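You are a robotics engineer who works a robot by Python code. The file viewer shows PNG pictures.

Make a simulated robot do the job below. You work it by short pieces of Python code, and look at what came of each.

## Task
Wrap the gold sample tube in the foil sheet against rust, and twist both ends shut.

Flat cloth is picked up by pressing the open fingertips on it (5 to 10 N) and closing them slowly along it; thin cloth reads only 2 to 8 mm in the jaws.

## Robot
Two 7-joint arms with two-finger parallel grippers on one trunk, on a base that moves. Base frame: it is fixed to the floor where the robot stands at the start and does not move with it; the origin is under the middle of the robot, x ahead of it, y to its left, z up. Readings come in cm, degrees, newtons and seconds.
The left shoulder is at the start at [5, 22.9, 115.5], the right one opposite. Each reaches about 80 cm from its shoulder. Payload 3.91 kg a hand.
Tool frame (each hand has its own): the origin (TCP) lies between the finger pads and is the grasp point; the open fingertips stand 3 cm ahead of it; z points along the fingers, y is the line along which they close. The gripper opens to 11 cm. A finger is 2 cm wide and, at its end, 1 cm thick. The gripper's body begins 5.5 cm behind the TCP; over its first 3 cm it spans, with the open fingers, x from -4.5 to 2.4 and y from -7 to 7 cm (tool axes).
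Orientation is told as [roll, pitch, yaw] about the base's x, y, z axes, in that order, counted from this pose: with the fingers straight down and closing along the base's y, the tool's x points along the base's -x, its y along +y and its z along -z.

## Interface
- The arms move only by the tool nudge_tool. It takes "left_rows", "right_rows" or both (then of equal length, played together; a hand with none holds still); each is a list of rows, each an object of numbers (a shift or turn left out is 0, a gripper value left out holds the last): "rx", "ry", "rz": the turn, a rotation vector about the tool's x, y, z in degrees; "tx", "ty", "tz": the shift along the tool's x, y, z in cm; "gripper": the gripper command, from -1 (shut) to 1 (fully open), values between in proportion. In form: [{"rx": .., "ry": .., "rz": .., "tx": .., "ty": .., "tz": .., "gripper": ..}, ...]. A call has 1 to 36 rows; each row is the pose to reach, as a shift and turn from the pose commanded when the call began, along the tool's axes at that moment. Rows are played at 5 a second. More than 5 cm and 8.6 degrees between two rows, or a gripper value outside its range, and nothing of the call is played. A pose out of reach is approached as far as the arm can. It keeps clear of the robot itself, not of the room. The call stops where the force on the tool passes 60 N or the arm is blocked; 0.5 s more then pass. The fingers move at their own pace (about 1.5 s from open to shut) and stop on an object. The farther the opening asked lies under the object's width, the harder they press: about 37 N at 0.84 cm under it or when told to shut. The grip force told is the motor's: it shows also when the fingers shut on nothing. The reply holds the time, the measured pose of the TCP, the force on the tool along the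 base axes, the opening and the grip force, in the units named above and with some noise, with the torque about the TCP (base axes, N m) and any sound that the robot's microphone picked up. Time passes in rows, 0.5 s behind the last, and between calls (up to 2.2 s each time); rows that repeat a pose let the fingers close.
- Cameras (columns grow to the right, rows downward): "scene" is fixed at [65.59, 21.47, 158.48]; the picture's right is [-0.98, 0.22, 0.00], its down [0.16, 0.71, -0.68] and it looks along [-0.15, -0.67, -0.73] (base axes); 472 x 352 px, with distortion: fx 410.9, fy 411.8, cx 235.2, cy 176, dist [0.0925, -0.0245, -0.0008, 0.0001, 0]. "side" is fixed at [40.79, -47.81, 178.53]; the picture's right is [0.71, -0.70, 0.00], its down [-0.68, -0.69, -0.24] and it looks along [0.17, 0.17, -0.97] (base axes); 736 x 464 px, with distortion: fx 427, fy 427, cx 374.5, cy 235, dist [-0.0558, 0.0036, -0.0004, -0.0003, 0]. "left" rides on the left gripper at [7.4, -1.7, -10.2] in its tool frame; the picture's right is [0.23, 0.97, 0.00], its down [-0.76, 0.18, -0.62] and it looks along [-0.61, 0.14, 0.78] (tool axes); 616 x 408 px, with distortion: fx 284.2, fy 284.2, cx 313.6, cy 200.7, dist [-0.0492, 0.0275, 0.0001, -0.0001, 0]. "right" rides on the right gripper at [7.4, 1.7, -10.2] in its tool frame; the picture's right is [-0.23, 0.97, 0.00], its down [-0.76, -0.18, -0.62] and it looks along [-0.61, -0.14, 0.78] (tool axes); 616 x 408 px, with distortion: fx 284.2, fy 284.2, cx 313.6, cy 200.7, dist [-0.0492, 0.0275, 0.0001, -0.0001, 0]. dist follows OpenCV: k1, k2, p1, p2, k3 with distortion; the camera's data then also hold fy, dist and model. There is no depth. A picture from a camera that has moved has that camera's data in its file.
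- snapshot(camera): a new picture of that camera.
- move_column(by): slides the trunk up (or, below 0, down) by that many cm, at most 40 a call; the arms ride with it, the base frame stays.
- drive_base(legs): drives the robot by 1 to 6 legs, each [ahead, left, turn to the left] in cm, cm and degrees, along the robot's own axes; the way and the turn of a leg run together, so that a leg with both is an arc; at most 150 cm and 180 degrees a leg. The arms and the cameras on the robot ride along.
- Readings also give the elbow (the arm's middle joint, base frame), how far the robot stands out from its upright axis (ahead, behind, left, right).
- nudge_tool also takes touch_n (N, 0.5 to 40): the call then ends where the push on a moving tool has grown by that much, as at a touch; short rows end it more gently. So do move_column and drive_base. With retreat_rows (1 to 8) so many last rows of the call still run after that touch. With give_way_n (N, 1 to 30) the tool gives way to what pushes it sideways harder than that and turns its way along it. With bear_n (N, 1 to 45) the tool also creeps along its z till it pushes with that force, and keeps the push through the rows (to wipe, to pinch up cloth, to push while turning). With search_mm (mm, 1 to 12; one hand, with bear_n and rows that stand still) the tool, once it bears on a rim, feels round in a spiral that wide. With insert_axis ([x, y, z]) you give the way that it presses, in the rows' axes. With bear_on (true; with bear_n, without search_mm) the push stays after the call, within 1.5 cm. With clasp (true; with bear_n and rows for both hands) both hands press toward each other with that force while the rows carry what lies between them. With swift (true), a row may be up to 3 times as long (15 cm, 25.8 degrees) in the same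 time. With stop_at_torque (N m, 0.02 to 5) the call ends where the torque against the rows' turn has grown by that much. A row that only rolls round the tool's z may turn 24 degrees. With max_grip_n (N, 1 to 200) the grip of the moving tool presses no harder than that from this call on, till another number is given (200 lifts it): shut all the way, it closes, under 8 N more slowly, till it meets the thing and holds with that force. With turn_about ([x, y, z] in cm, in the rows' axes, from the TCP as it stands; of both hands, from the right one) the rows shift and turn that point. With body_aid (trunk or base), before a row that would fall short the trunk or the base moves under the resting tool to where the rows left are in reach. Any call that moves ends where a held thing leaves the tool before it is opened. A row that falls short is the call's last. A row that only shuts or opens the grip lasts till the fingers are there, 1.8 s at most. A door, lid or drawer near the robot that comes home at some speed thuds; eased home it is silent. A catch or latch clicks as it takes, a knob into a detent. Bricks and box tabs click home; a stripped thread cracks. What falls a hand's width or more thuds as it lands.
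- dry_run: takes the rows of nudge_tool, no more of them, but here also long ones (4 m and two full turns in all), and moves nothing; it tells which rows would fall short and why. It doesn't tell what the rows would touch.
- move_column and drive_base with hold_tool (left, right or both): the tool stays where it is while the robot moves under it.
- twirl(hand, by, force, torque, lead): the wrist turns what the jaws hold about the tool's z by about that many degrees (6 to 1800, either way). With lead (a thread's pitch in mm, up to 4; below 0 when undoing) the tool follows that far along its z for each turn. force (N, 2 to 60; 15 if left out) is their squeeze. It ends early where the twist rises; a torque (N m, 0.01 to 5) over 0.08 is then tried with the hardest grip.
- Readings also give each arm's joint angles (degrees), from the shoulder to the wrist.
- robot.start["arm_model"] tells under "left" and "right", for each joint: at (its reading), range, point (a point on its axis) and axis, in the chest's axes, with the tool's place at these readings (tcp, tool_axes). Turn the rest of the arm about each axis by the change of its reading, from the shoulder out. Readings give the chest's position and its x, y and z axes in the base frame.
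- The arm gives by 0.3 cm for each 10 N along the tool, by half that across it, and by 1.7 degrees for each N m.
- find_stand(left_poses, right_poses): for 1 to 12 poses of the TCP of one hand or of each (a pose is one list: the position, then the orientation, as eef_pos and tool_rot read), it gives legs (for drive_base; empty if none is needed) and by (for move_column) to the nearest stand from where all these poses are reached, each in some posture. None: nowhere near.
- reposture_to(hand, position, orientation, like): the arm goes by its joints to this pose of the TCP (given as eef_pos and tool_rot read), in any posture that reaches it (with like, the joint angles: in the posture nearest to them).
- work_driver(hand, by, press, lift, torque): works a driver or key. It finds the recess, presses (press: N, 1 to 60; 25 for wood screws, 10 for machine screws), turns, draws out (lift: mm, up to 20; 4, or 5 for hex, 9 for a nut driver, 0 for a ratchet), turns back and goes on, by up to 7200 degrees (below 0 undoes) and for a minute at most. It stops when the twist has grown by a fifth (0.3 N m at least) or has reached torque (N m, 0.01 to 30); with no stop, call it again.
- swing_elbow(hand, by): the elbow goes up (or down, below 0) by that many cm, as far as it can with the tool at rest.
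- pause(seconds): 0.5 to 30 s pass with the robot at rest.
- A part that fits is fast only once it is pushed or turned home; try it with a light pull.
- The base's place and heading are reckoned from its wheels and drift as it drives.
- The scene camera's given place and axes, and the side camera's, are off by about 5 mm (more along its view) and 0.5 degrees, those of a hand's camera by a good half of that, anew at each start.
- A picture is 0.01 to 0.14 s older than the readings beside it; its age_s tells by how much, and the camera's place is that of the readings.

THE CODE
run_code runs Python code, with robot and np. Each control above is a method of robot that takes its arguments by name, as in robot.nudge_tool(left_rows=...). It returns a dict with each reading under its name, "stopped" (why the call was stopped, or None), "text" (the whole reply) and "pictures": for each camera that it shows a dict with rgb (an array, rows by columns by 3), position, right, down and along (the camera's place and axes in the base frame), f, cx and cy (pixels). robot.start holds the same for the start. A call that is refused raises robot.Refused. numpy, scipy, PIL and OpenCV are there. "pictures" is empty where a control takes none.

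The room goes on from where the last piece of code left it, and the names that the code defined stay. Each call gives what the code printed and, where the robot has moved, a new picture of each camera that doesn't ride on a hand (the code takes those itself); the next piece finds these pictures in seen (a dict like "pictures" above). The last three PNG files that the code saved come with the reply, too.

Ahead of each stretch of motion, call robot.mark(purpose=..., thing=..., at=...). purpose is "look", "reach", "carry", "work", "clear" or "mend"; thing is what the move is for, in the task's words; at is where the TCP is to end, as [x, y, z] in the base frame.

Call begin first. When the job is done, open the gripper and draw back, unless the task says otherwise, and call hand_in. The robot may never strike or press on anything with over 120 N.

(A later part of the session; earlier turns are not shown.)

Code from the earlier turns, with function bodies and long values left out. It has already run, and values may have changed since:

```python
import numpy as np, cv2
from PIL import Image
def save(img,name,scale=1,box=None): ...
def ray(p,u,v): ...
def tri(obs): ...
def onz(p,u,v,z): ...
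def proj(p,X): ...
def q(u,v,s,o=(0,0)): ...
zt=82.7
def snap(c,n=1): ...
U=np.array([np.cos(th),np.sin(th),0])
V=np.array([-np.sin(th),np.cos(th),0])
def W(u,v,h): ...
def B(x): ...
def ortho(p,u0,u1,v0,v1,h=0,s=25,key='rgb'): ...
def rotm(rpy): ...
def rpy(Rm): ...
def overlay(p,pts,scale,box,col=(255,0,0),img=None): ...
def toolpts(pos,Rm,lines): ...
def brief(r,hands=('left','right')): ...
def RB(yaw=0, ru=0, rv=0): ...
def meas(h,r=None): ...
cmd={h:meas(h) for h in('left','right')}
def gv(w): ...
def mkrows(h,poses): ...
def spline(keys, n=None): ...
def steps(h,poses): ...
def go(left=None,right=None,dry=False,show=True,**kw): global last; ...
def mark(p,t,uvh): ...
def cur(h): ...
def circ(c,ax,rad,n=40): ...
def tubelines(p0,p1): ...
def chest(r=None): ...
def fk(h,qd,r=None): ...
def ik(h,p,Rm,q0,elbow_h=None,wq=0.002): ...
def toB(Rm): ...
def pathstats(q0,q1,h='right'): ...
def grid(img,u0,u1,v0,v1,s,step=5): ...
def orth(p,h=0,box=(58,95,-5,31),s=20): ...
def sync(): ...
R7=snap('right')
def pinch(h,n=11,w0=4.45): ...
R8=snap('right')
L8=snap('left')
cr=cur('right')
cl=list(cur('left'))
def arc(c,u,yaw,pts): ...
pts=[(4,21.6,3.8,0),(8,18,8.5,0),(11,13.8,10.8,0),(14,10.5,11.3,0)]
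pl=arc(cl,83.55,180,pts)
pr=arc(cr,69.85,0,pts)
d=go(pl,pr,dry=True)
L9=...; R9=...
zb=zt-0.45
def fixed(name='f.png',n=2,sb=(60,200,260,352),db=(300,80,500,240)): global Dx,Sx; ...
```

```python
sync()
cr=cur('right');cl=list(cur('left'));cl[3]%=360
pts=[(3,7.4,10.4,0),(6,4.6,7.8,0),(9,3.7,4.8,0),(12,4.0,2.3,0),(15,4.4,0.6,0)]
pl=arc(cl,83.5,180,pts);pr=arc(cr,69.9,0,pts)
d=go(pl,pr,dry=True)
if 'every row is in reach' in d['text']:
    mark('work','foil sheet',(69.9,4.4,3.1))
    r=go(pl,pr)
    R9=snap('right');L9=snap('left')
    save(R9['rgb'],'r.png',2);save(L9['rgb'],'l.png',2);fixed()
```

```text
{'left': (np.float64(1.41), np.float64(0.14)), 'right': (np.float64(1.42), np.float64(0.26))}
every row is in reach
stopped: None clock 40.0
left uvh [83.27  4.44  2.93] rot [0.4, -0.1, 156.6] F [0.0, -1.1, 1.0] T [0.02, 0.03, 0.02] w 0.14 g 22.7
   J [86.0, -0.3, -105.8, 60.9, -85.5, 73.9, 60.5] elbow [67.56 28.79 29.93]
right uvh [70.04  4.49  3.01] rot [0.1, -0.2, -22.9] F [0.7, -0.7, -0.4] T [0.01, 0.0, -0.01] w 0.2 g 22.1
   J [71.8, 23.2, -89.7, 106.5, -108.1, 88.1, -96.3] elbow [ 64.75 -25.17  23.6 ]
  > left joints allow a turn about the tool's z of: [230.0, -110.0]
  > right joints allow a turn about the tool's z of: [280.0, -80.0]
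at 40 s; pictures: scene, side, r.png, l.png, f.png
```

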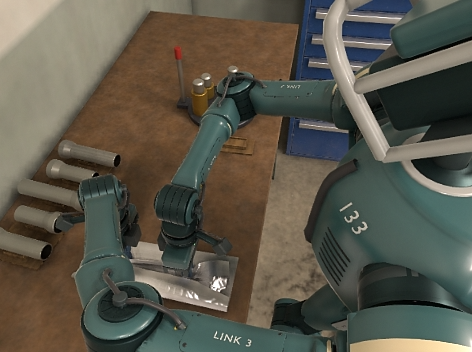

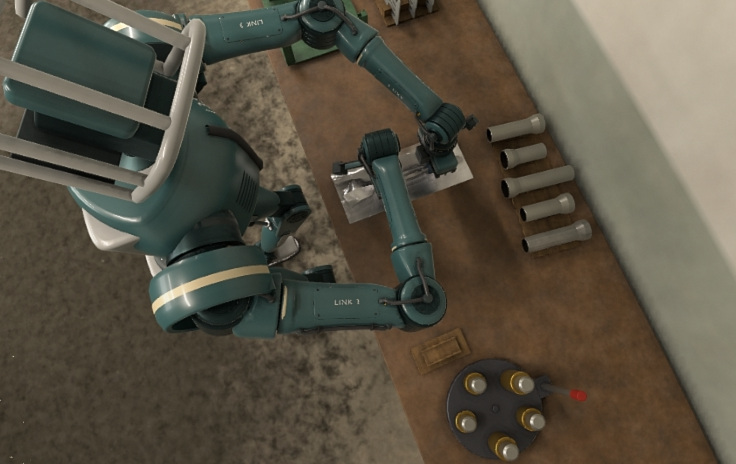

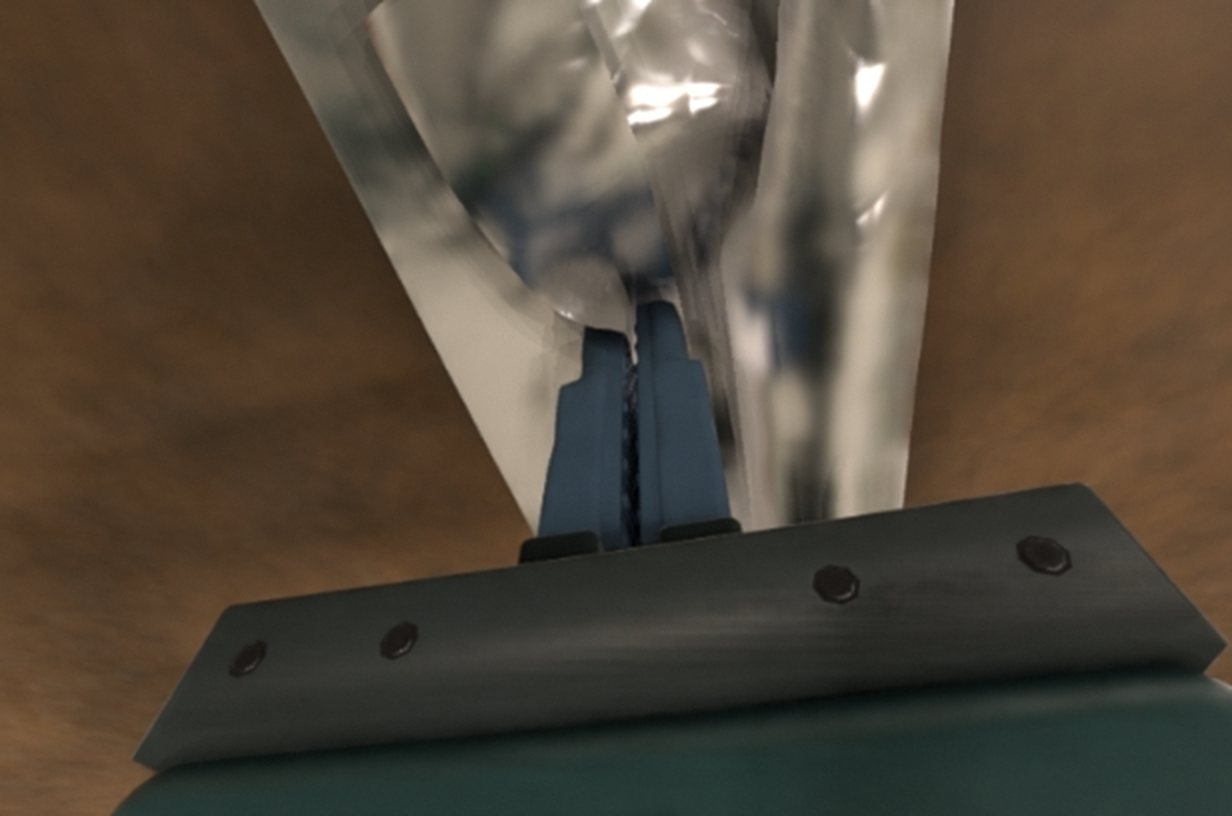

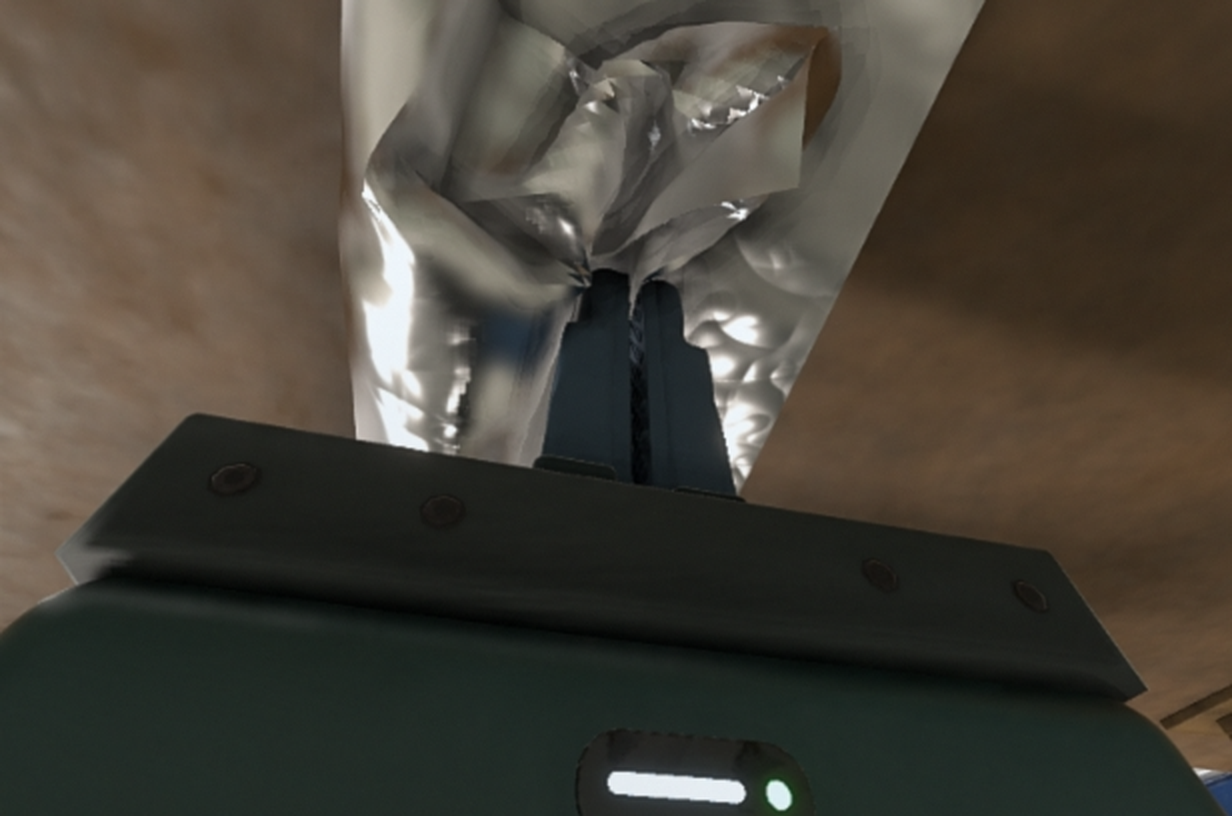

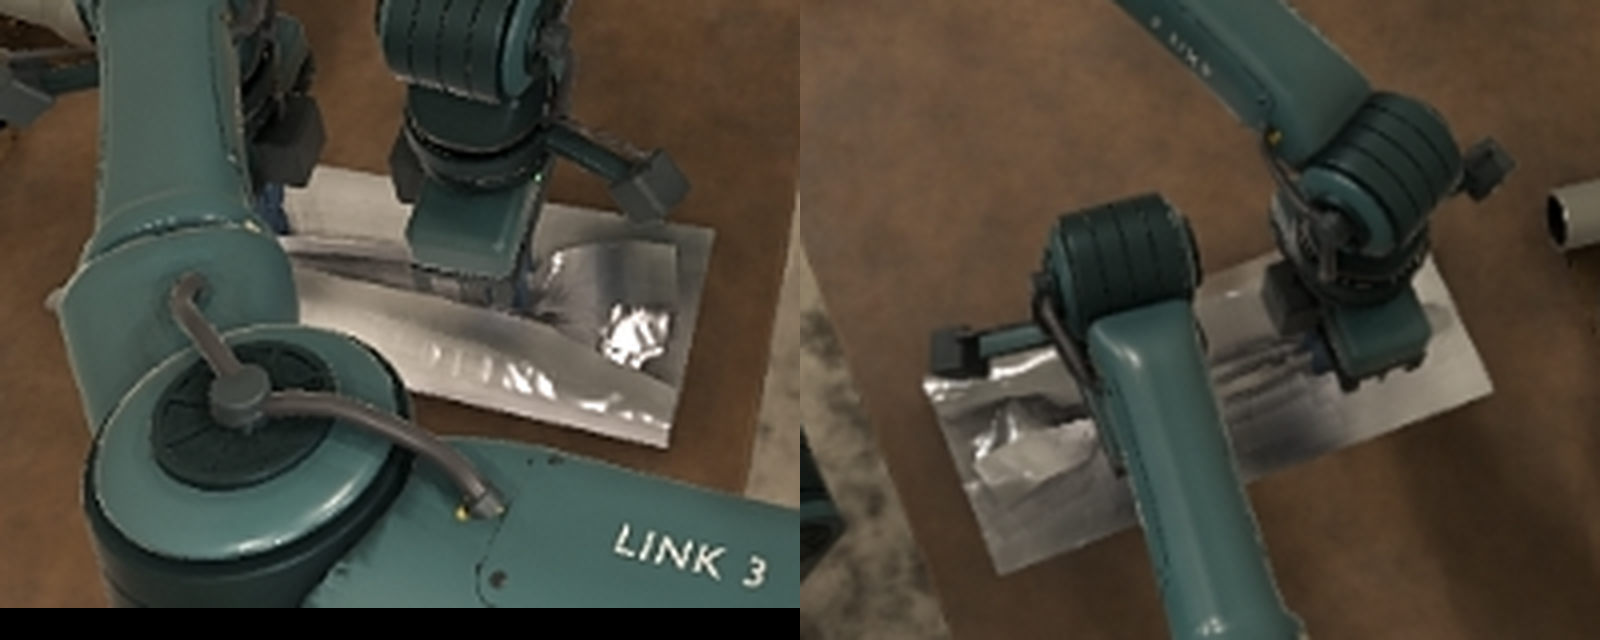

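```python
def tang(p,uv,hc,Rr,side):
    o,d=ray(p,*uv);ob=B(o);db=np.array([d@U,d@V,d[2]])
    n=np.array([-db[2],db[1]])/np.hypot(db[1],db[2])
    vc=ob[1]+(side*Rr-n[1]*(hc-ob[2]))/n[0]
    t=((vc-ob[1])*db[1]+(hc-ob[2])*db[2])/(db[1]**2+db[2]**2)
    return np.array([ob[0]+t*db[0],vc])
for uv in [(905,500),(925,280),(953,0)]: print('R',tang(R9,q(*uv,2),1.9,2.0,-1),B(onz(R9,*q(*uv,2),zb+.3)))
for uv in [(357,435),(341,250),(342,0)]: print('L',tang(L9,q(*uv,2),2.1,2.5,-1),B(onz(L9,*q(*uv,2),zb+.3)))
tl=tubelines(W(68.1,8.8,1.6),W(85.3,8.8,2.15))
Image.fromarray(overlay(R9,tl,2,(0,0,616,408))).save('r.png')
Image.fromarray(overlay(L9,tl,2,(0,0,616,408))).save('l.png')
Image.fromarray(np.hstack([overlay(Sx,tl,5,(90,220,250,340)),overlay(Dx,tl,5,(320,120,480,240))])).save('f.png')
```

```text
R [75.96  9.14] [79.63 12.29 -0.15]
R [69.07  9.06] [70.84 12.18 -0.15]
R [64.23  9.07] [64.68 12.19 -0.15]
L [80.57  8.25] [77.29 11.93 -0.15]
L [85.35  8.21] [83.62 11.88 -0.15]
L [89.38  7.87] [88.95 11.43 -0.15]
at 40 s; pictures: r.png, l.png, f.png
```

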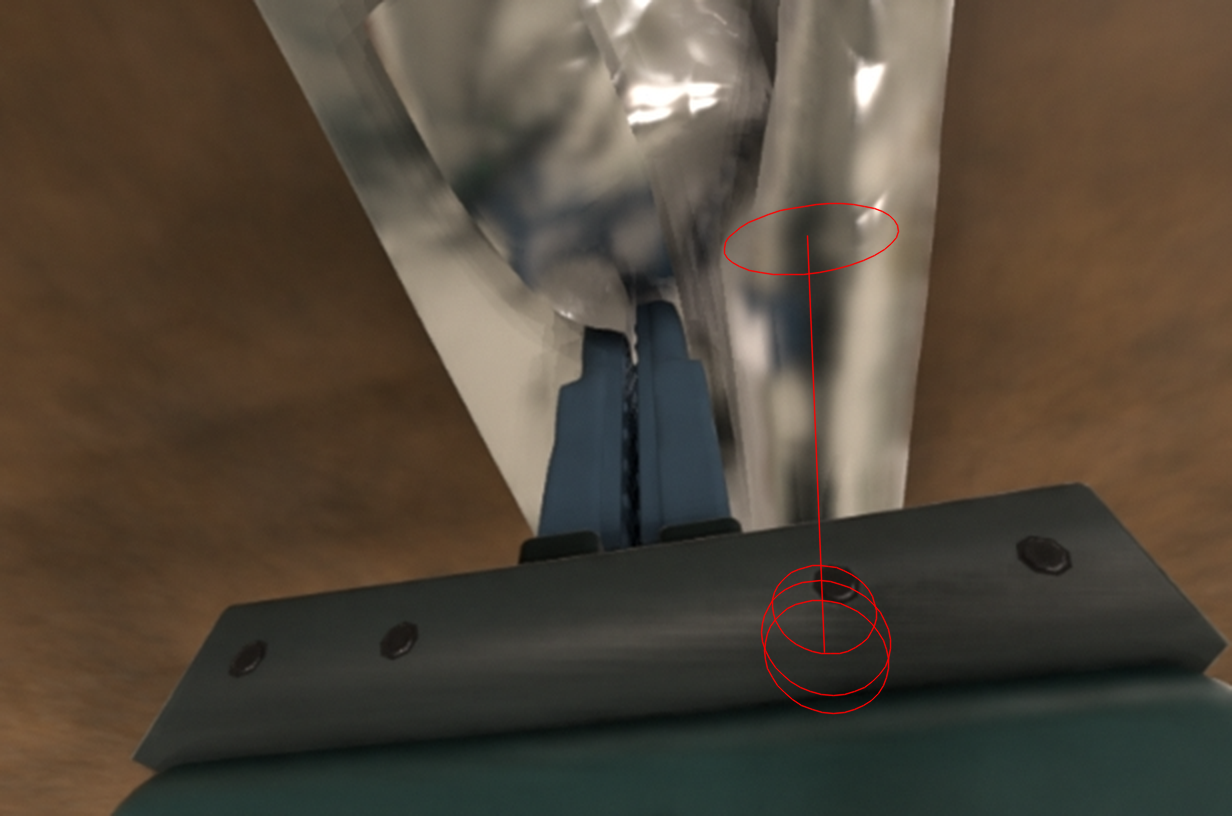

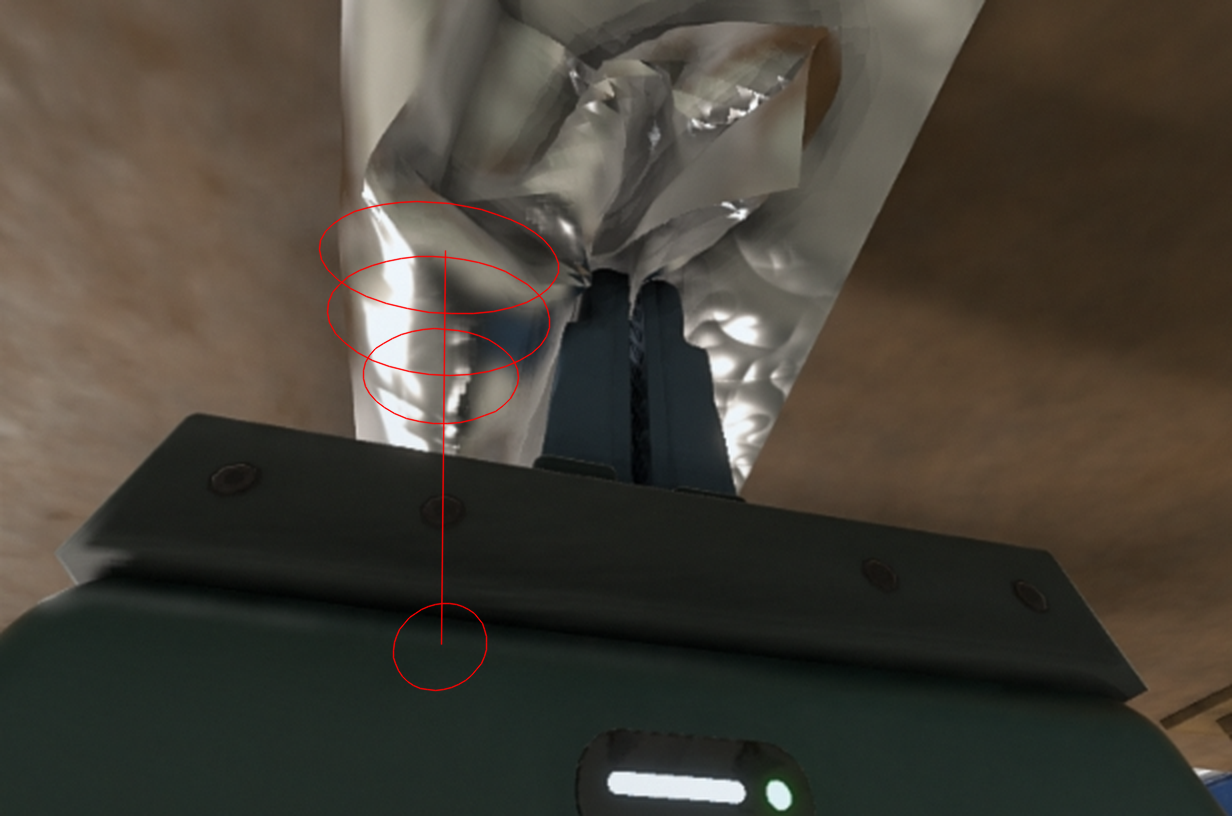

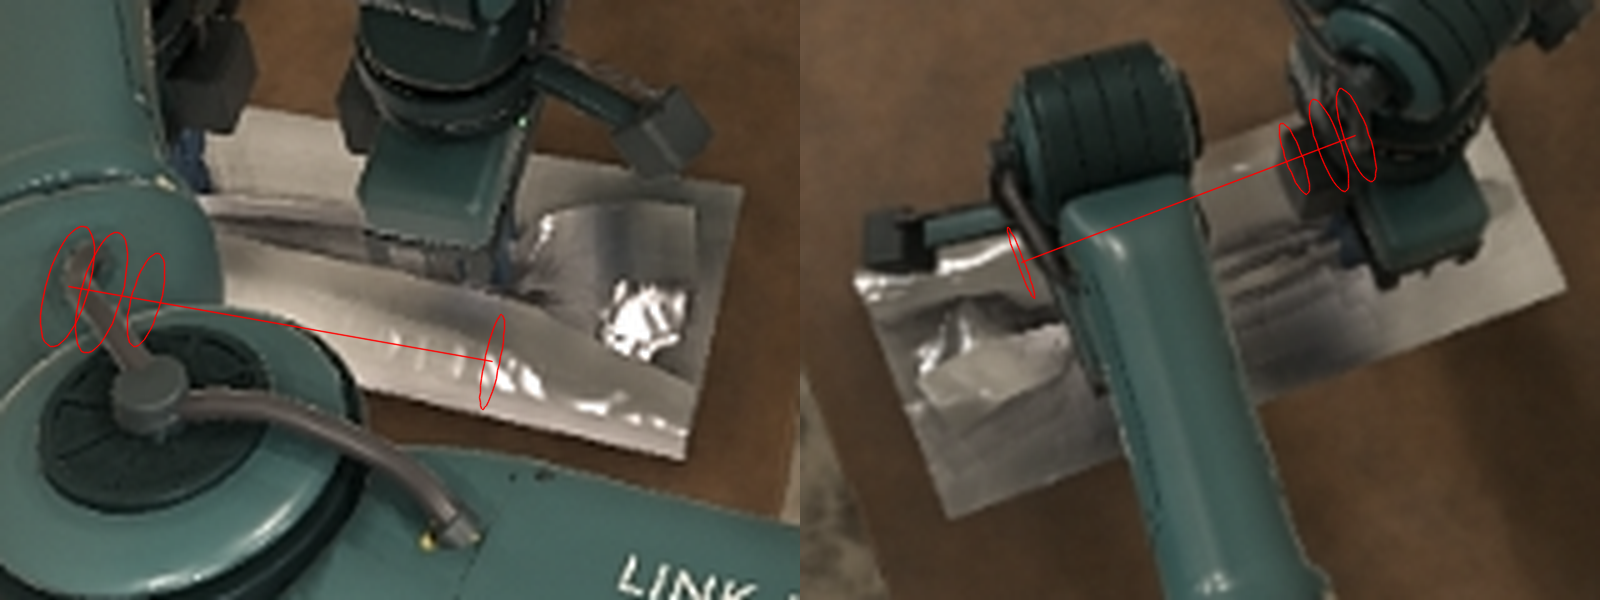

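```python
sync()
cr=cur('right');cl=list(cur('left'));cl[3]%=360
pr=spline([(0,*cr,0),(2,70.0,4.1,2.8,0,0,0,0.8),(4,70,3.75,3.0,0,0,0,1.4),(8,70.3,3.8,7.5,0,0,0,None),(11,72.5,6,9.8,0,0,0,None),(16,76.3,10.0,8.3,0,0,0,1.4)])
pl=spline([(0,*cl,0),(2,83.3,4.0,2.8,180,0,0,0.8),(4,83.3,3.55,3.0,180,0,0,1.4),(8,83.8,3.6,8.5,180,0,0,None),(11,86,7,12.5,180,0,0,None),(16,88,15,15,180,0,0,1.4)])
d=go(pl,pr,dry=True)
if 'every row is in reach' in d['text']:
    mark('reach','gold sample tube in the foil',(76.3,10,6.9))
    r=go(pl,pr)
    R9=snap('right');L9=snap('left')
    save(R9['rgb'],'r.png',2);save(L9['rgb'],'l.png',2);fixed()
```

```text
{'left': (np.float64(2.17), np.float64(0.45)), 'right': (np.float64(1.53), np.float64(0.15))}
every row is in reach
stopped: None clock 43.7
left uvh [88.17 15.13 15.18] rot [-0.2, 0.1, 157.2] F [-0.5, -0.3, 0.0] T [0.01, -0.02, -0.01] w 1.36 g 0.0
   J [97.2, 13.7, -100.2, 64.3, -80.3, 85.5, 49.5] elbow [66.76 36.67 36.03]
right uvh [76.22  9.91  8.34] rot [0.0, 0.3, -23.0] F [0.0, -0.5, 0.3] T [0.03, 0.03, -0.01] w 1.44 g 0.0
   J [78.6, 10.9, -85.4, 87.5, -100.9, 92.0, -103.9] elbow [ 67.15 -18.63  26.59]
  > left joints allow a turn about the tool's z of: [150.0, -120.0]
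  > right joints allow a turn about the tool's z of: [280.0, -60.0]
at 44 s; pictures: scene, side, r.png, l.png, f.png
```

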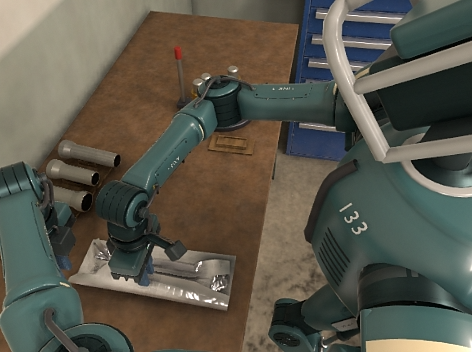

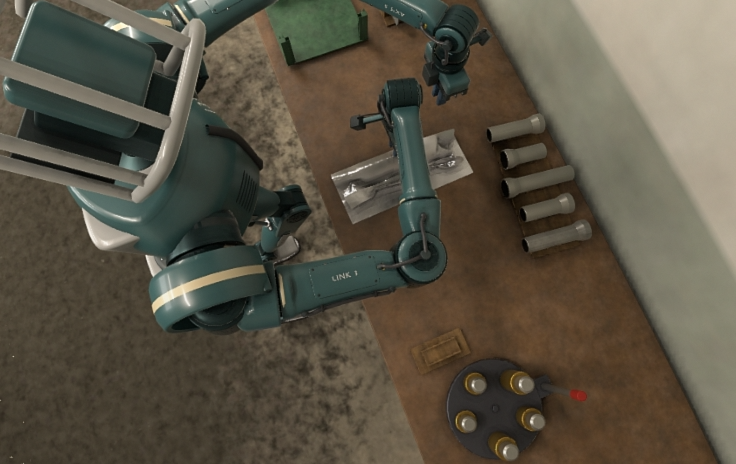

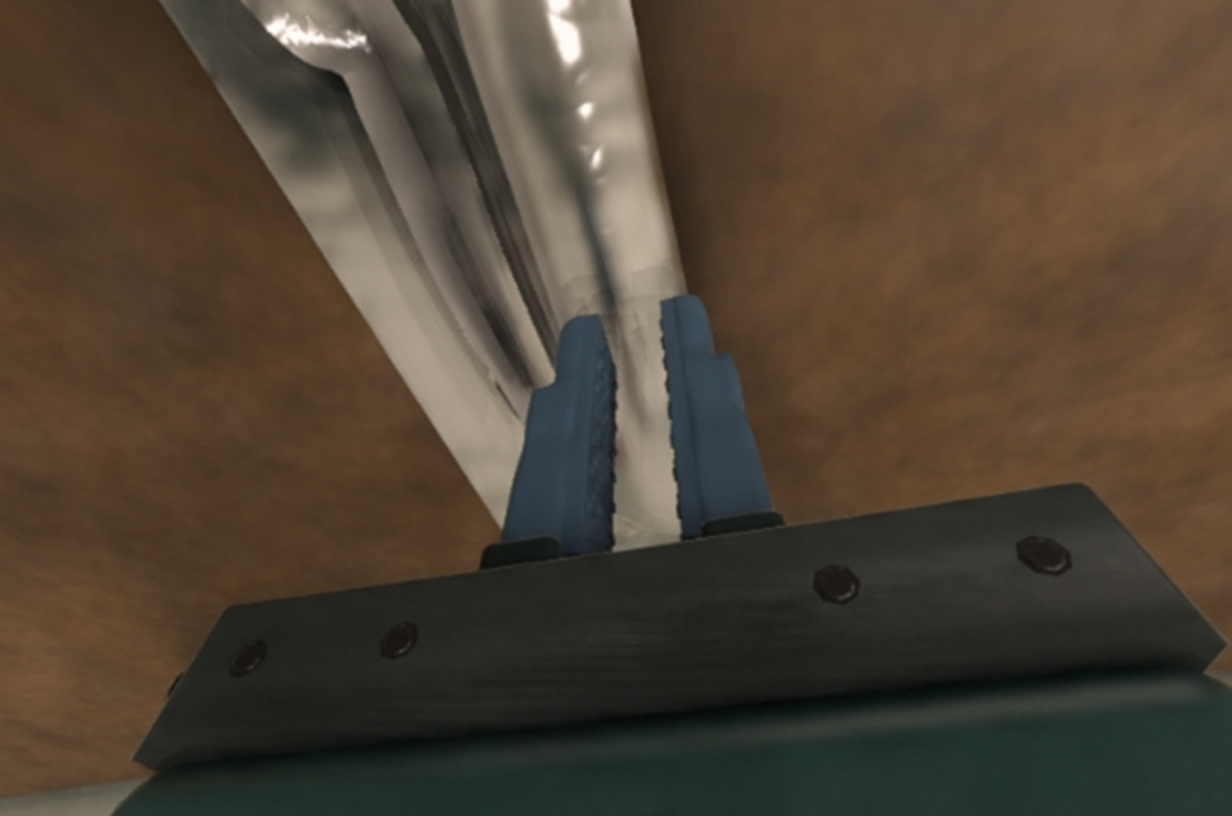

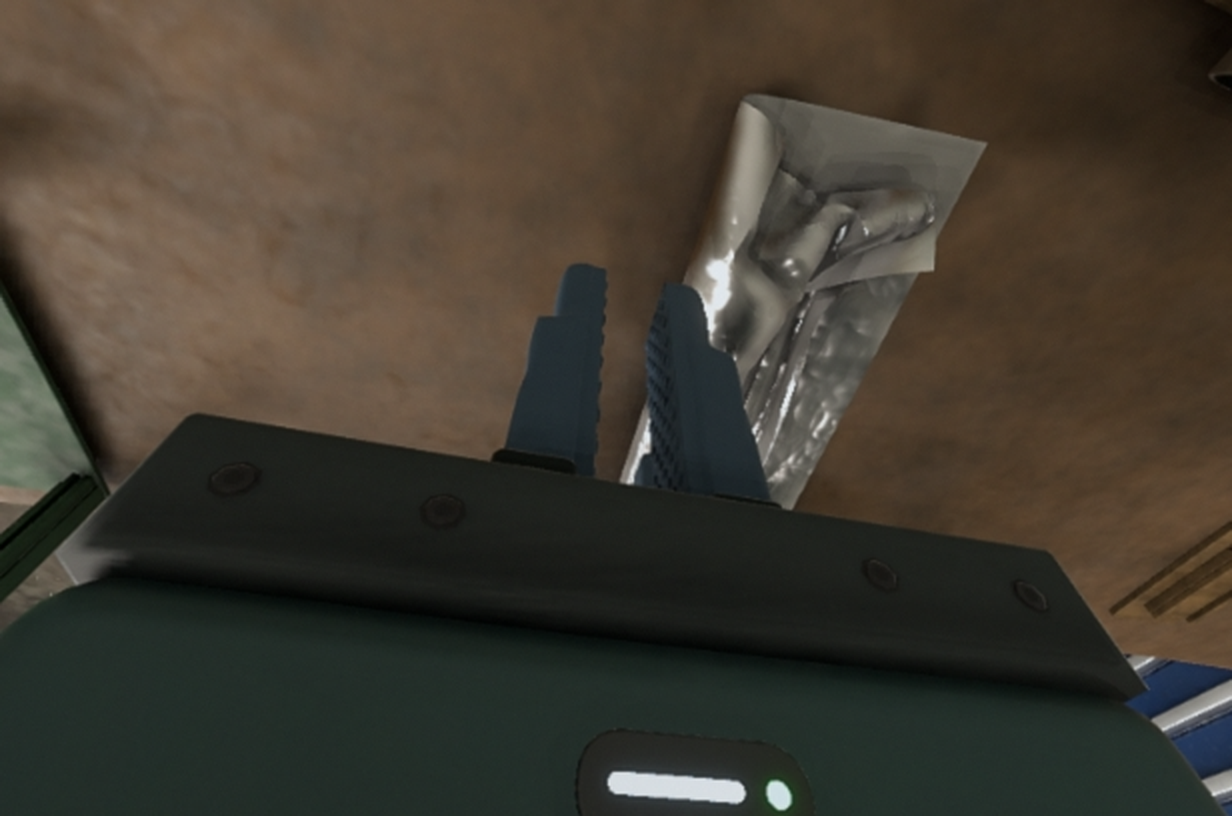

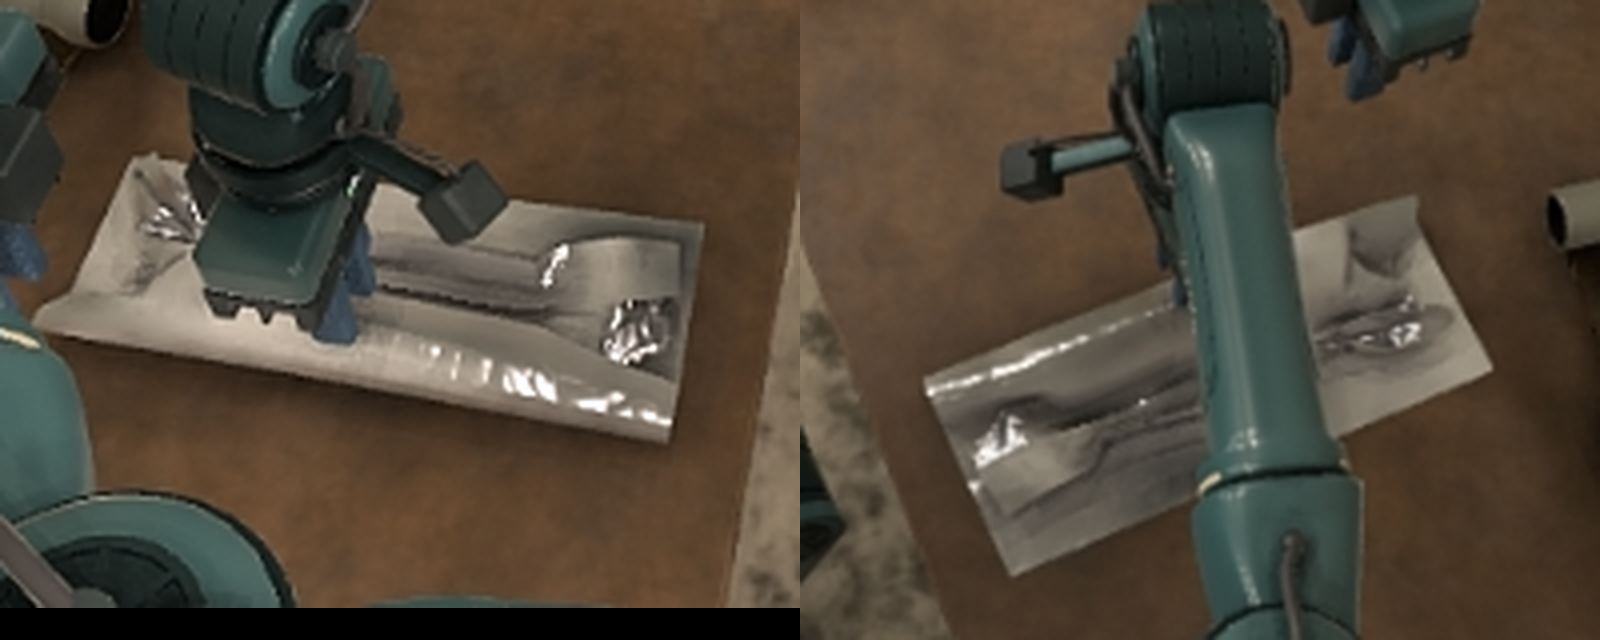

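```python
box=(58,95,-6,16)
Image.fromarray(np.hstack([orth(Dx,1.5,box,20),orth(Sx,1.5,box,20),orth(L9,1.5,box,20),orth(R9,1.5,box,20)])).save('o.png')
for uv in [(685,290),(660,160),(632,0)]: print('R',tang(R9,q(*uv,2),1.9,2.0,-1))
for uv in [(621,482),(686,278),(742,100)]: print('L',tang(L9,q(*uv,2),2.1,2.5,-1))
print(B(onz(L9,*q(987,143,2),zb+.2)),B(onz(R9,*q(162,0,2),zb+.2)),B(onz(R9,*q(500,525,2),zb+.2)))
```

```text
R [77.45  9.61]
R [73.29  9.61]
R [69.44  9.68]
L [70.83  9.07]
L [84.6   9.14]
L [92.21  9.2 ]
[92.91  0.41 -0.25] [66.58 -0.9  -0.25] [89.47  0.18 -0.25]
at 44 s; pictures: o.png
```

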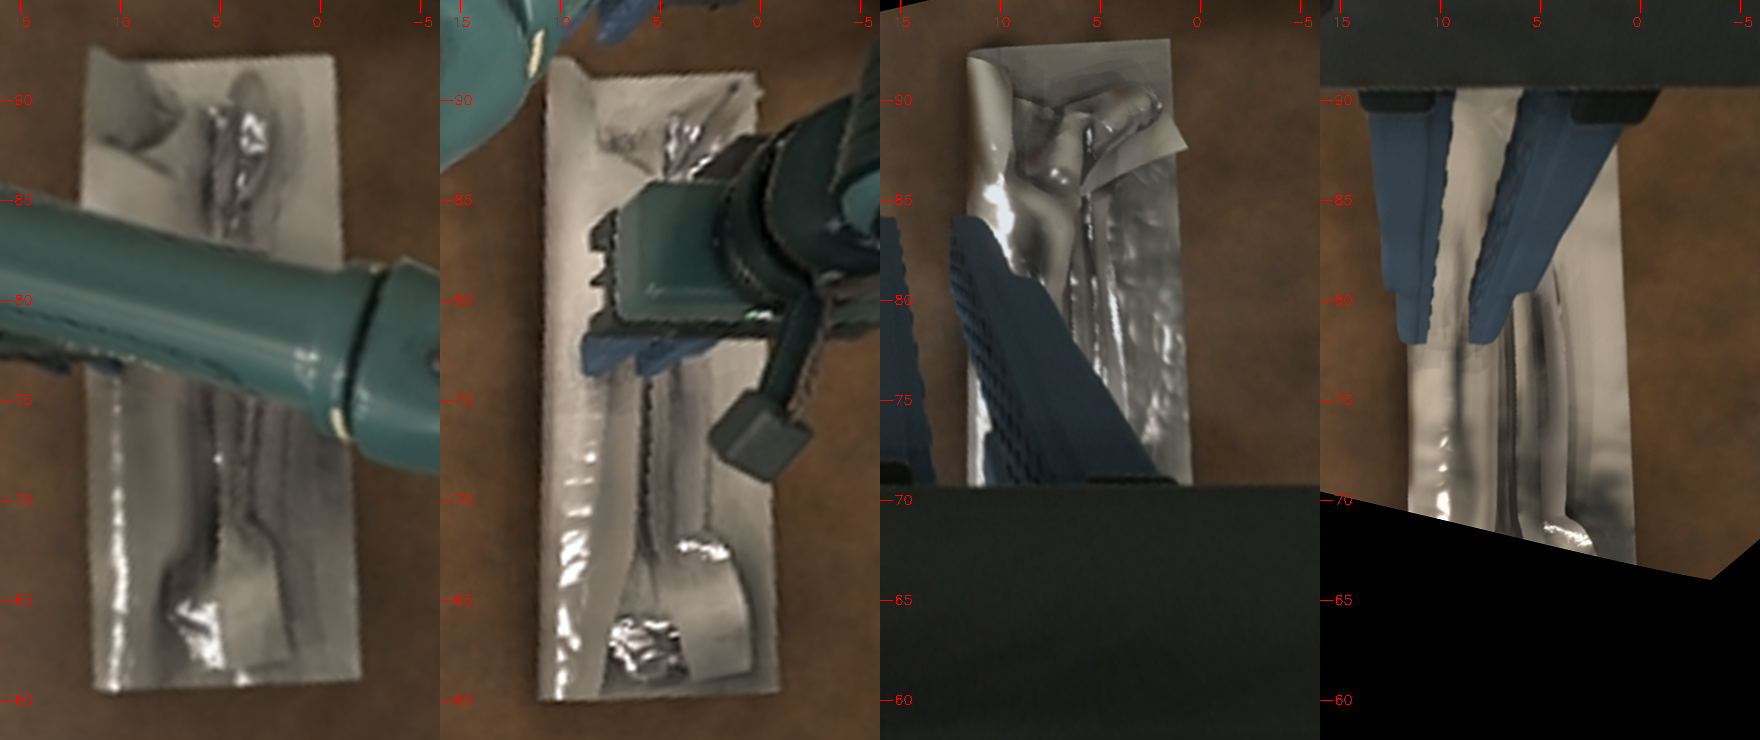

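```python
sync()
cr=cur('right')
pr=spline([(0,*cr,None),(3,76.3,10.7,7.5,0,0,0,None)],6)
mark('work','gold sample tube in the foil',(76.3,3.3,6.9))
r=go(right=pr,bear_n=6)
```

```text
stopped: None clock 45.2
right uvh [76.24 10.77  6.17] rot [0.3, -0.2, -22.9] F [0.0, -0.2, 4.6] T [-0.1, -0.02, 0.01] w 1.43 g 0.2
   J [76.9, 9.5, -87.0, 85.7, -103.1, 89.6, -104.0] elbow [ 67.13 -18.05  25.8 ]
  > right joints allow a turn about the tool's z of: [290.0, -60.0]
at 45 s; pictures: scene, side
```

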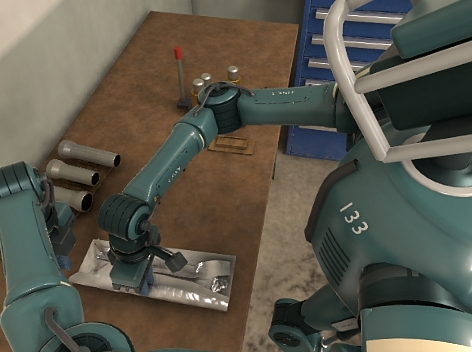

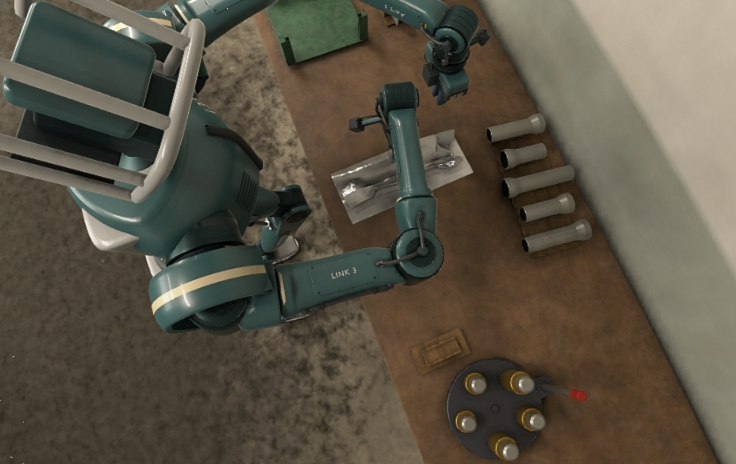

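```python
Ra=snap('right');save(Ra['rgb'],'ra.png',1.5)
sync()
p0,Rm=cmd['right']
n=16;ss=np.interp(np.arange(1,n+1),[0,1,n-1,n],[0,0.04,0.96,1])
pr=[(p0-V*7.9*s,Rm,None) for s in ss]
mark('work','gold sample tube in the foil',(76.3,2.9,6.3))
r=go(right=pr,bear_n=6)
R9=snap('right');L9=snap('left')
Image.fromarray(np.hstack([R9['rgb'],L9['rgb']])).resize((1848,612),Image.LANCZOS).save('h.png');fixed()
```

```text
stopped: None clock 48.8
right uvh [76.26  2.73  6.17] rot [0.2, -0.4, -22.9] F [-0.6, -0.4, 5.8] T [0.0, -0.09, 0.03] w 1.35 g 0.1
   J [76.7, 23.5, -86.7, 96.3, -102.6, 88.9, -107.3] elbow [ 65.2  -25.26  25.98]
  > right joints allow a turn about the tool's z of: [290.0, -60.0]
at 49 s; pictures: scene, side, ra.png, h.png, f.png
```

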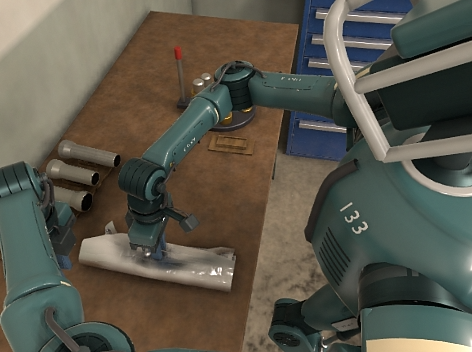

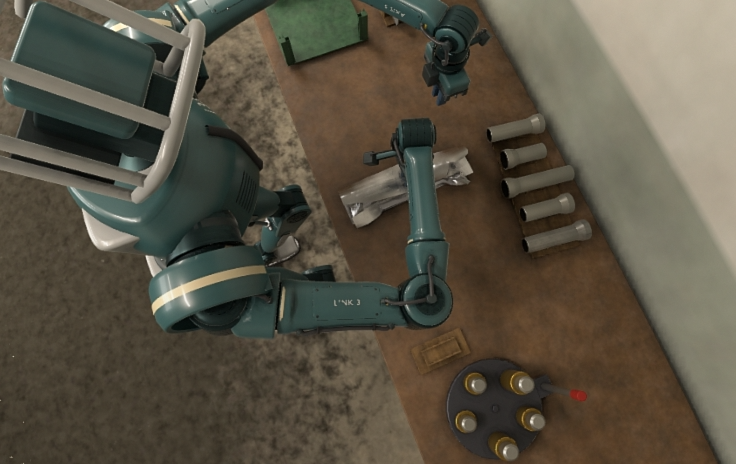

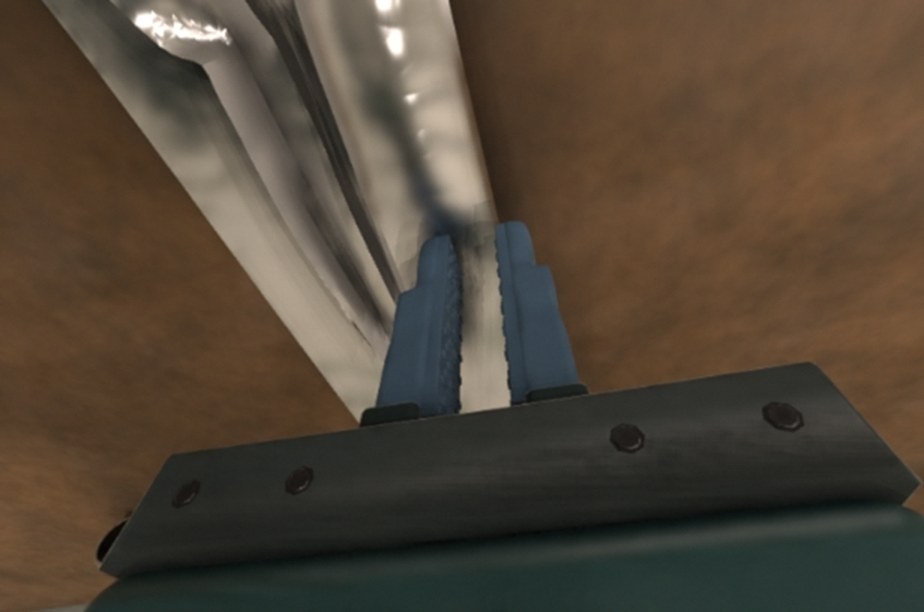

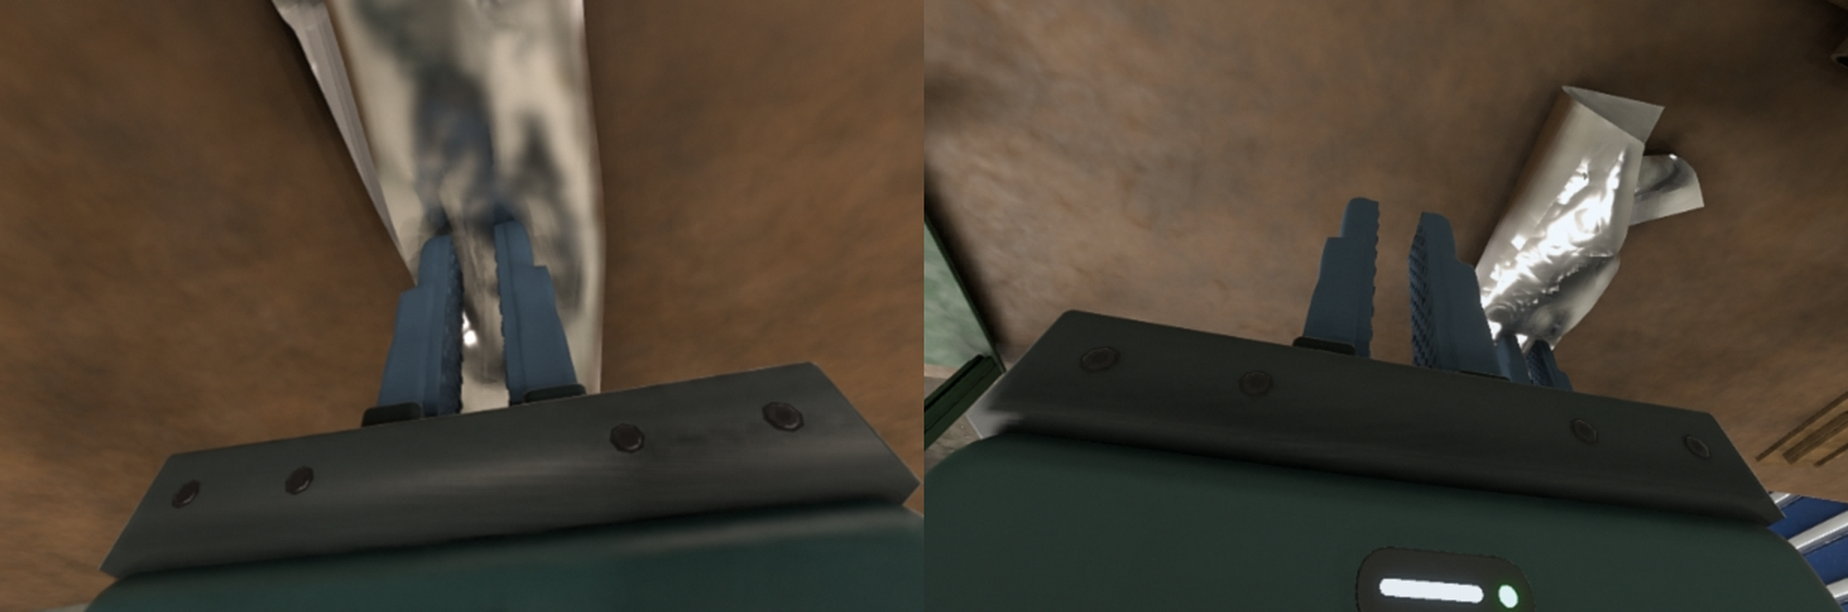

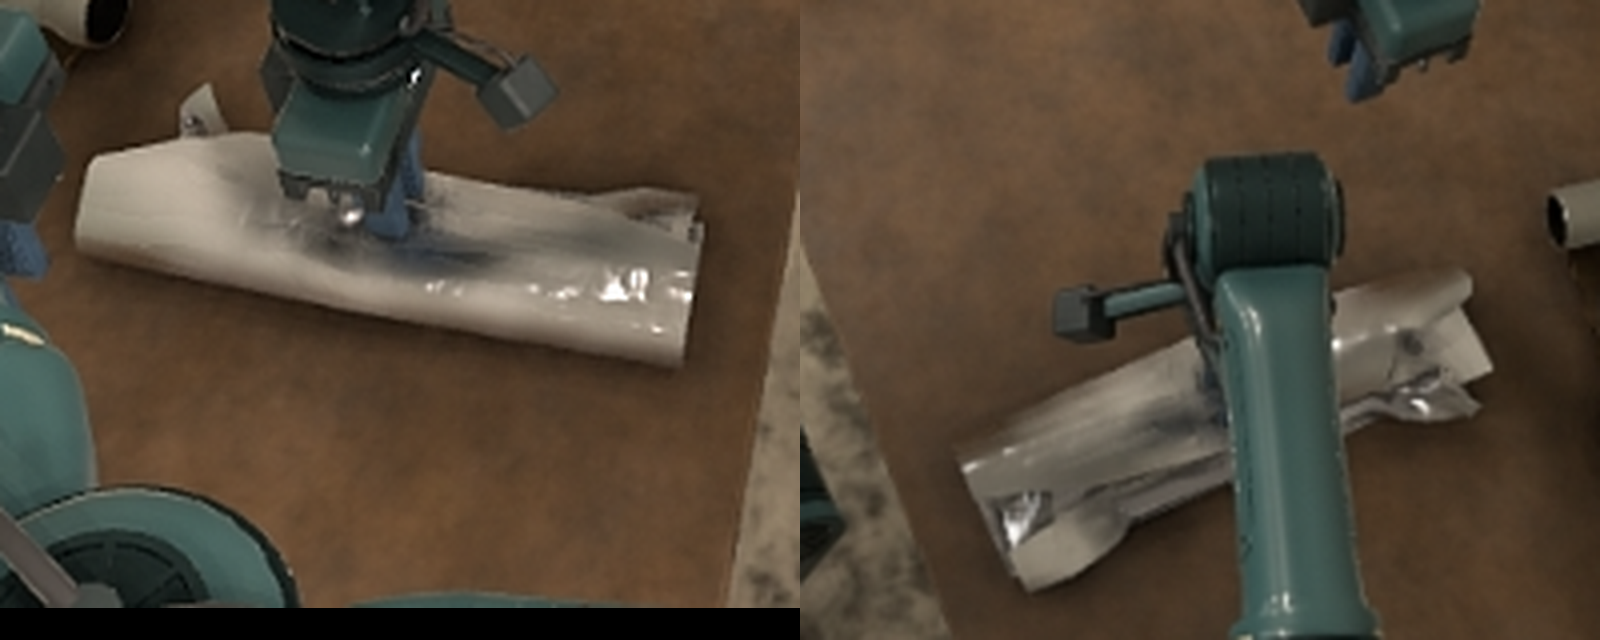

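```python
box=(58,95,-9,13)
Image.fromarray(np.hstack([orth(Dx,0.5,box,20),orth(Sx,1.5,box,20),orth(L9,0.5,box,20),orth(R9,0.5,box,20)])).save('o.png')
Dx=snap('side',6)
save(Dx['rgb'],'d.png',10,(332,140,482,235))
save(L9['rgb'],'l.png',6,(350,40,540,270))
```

```text
at 49 s; pictures: o.png, d.png, l.png
```

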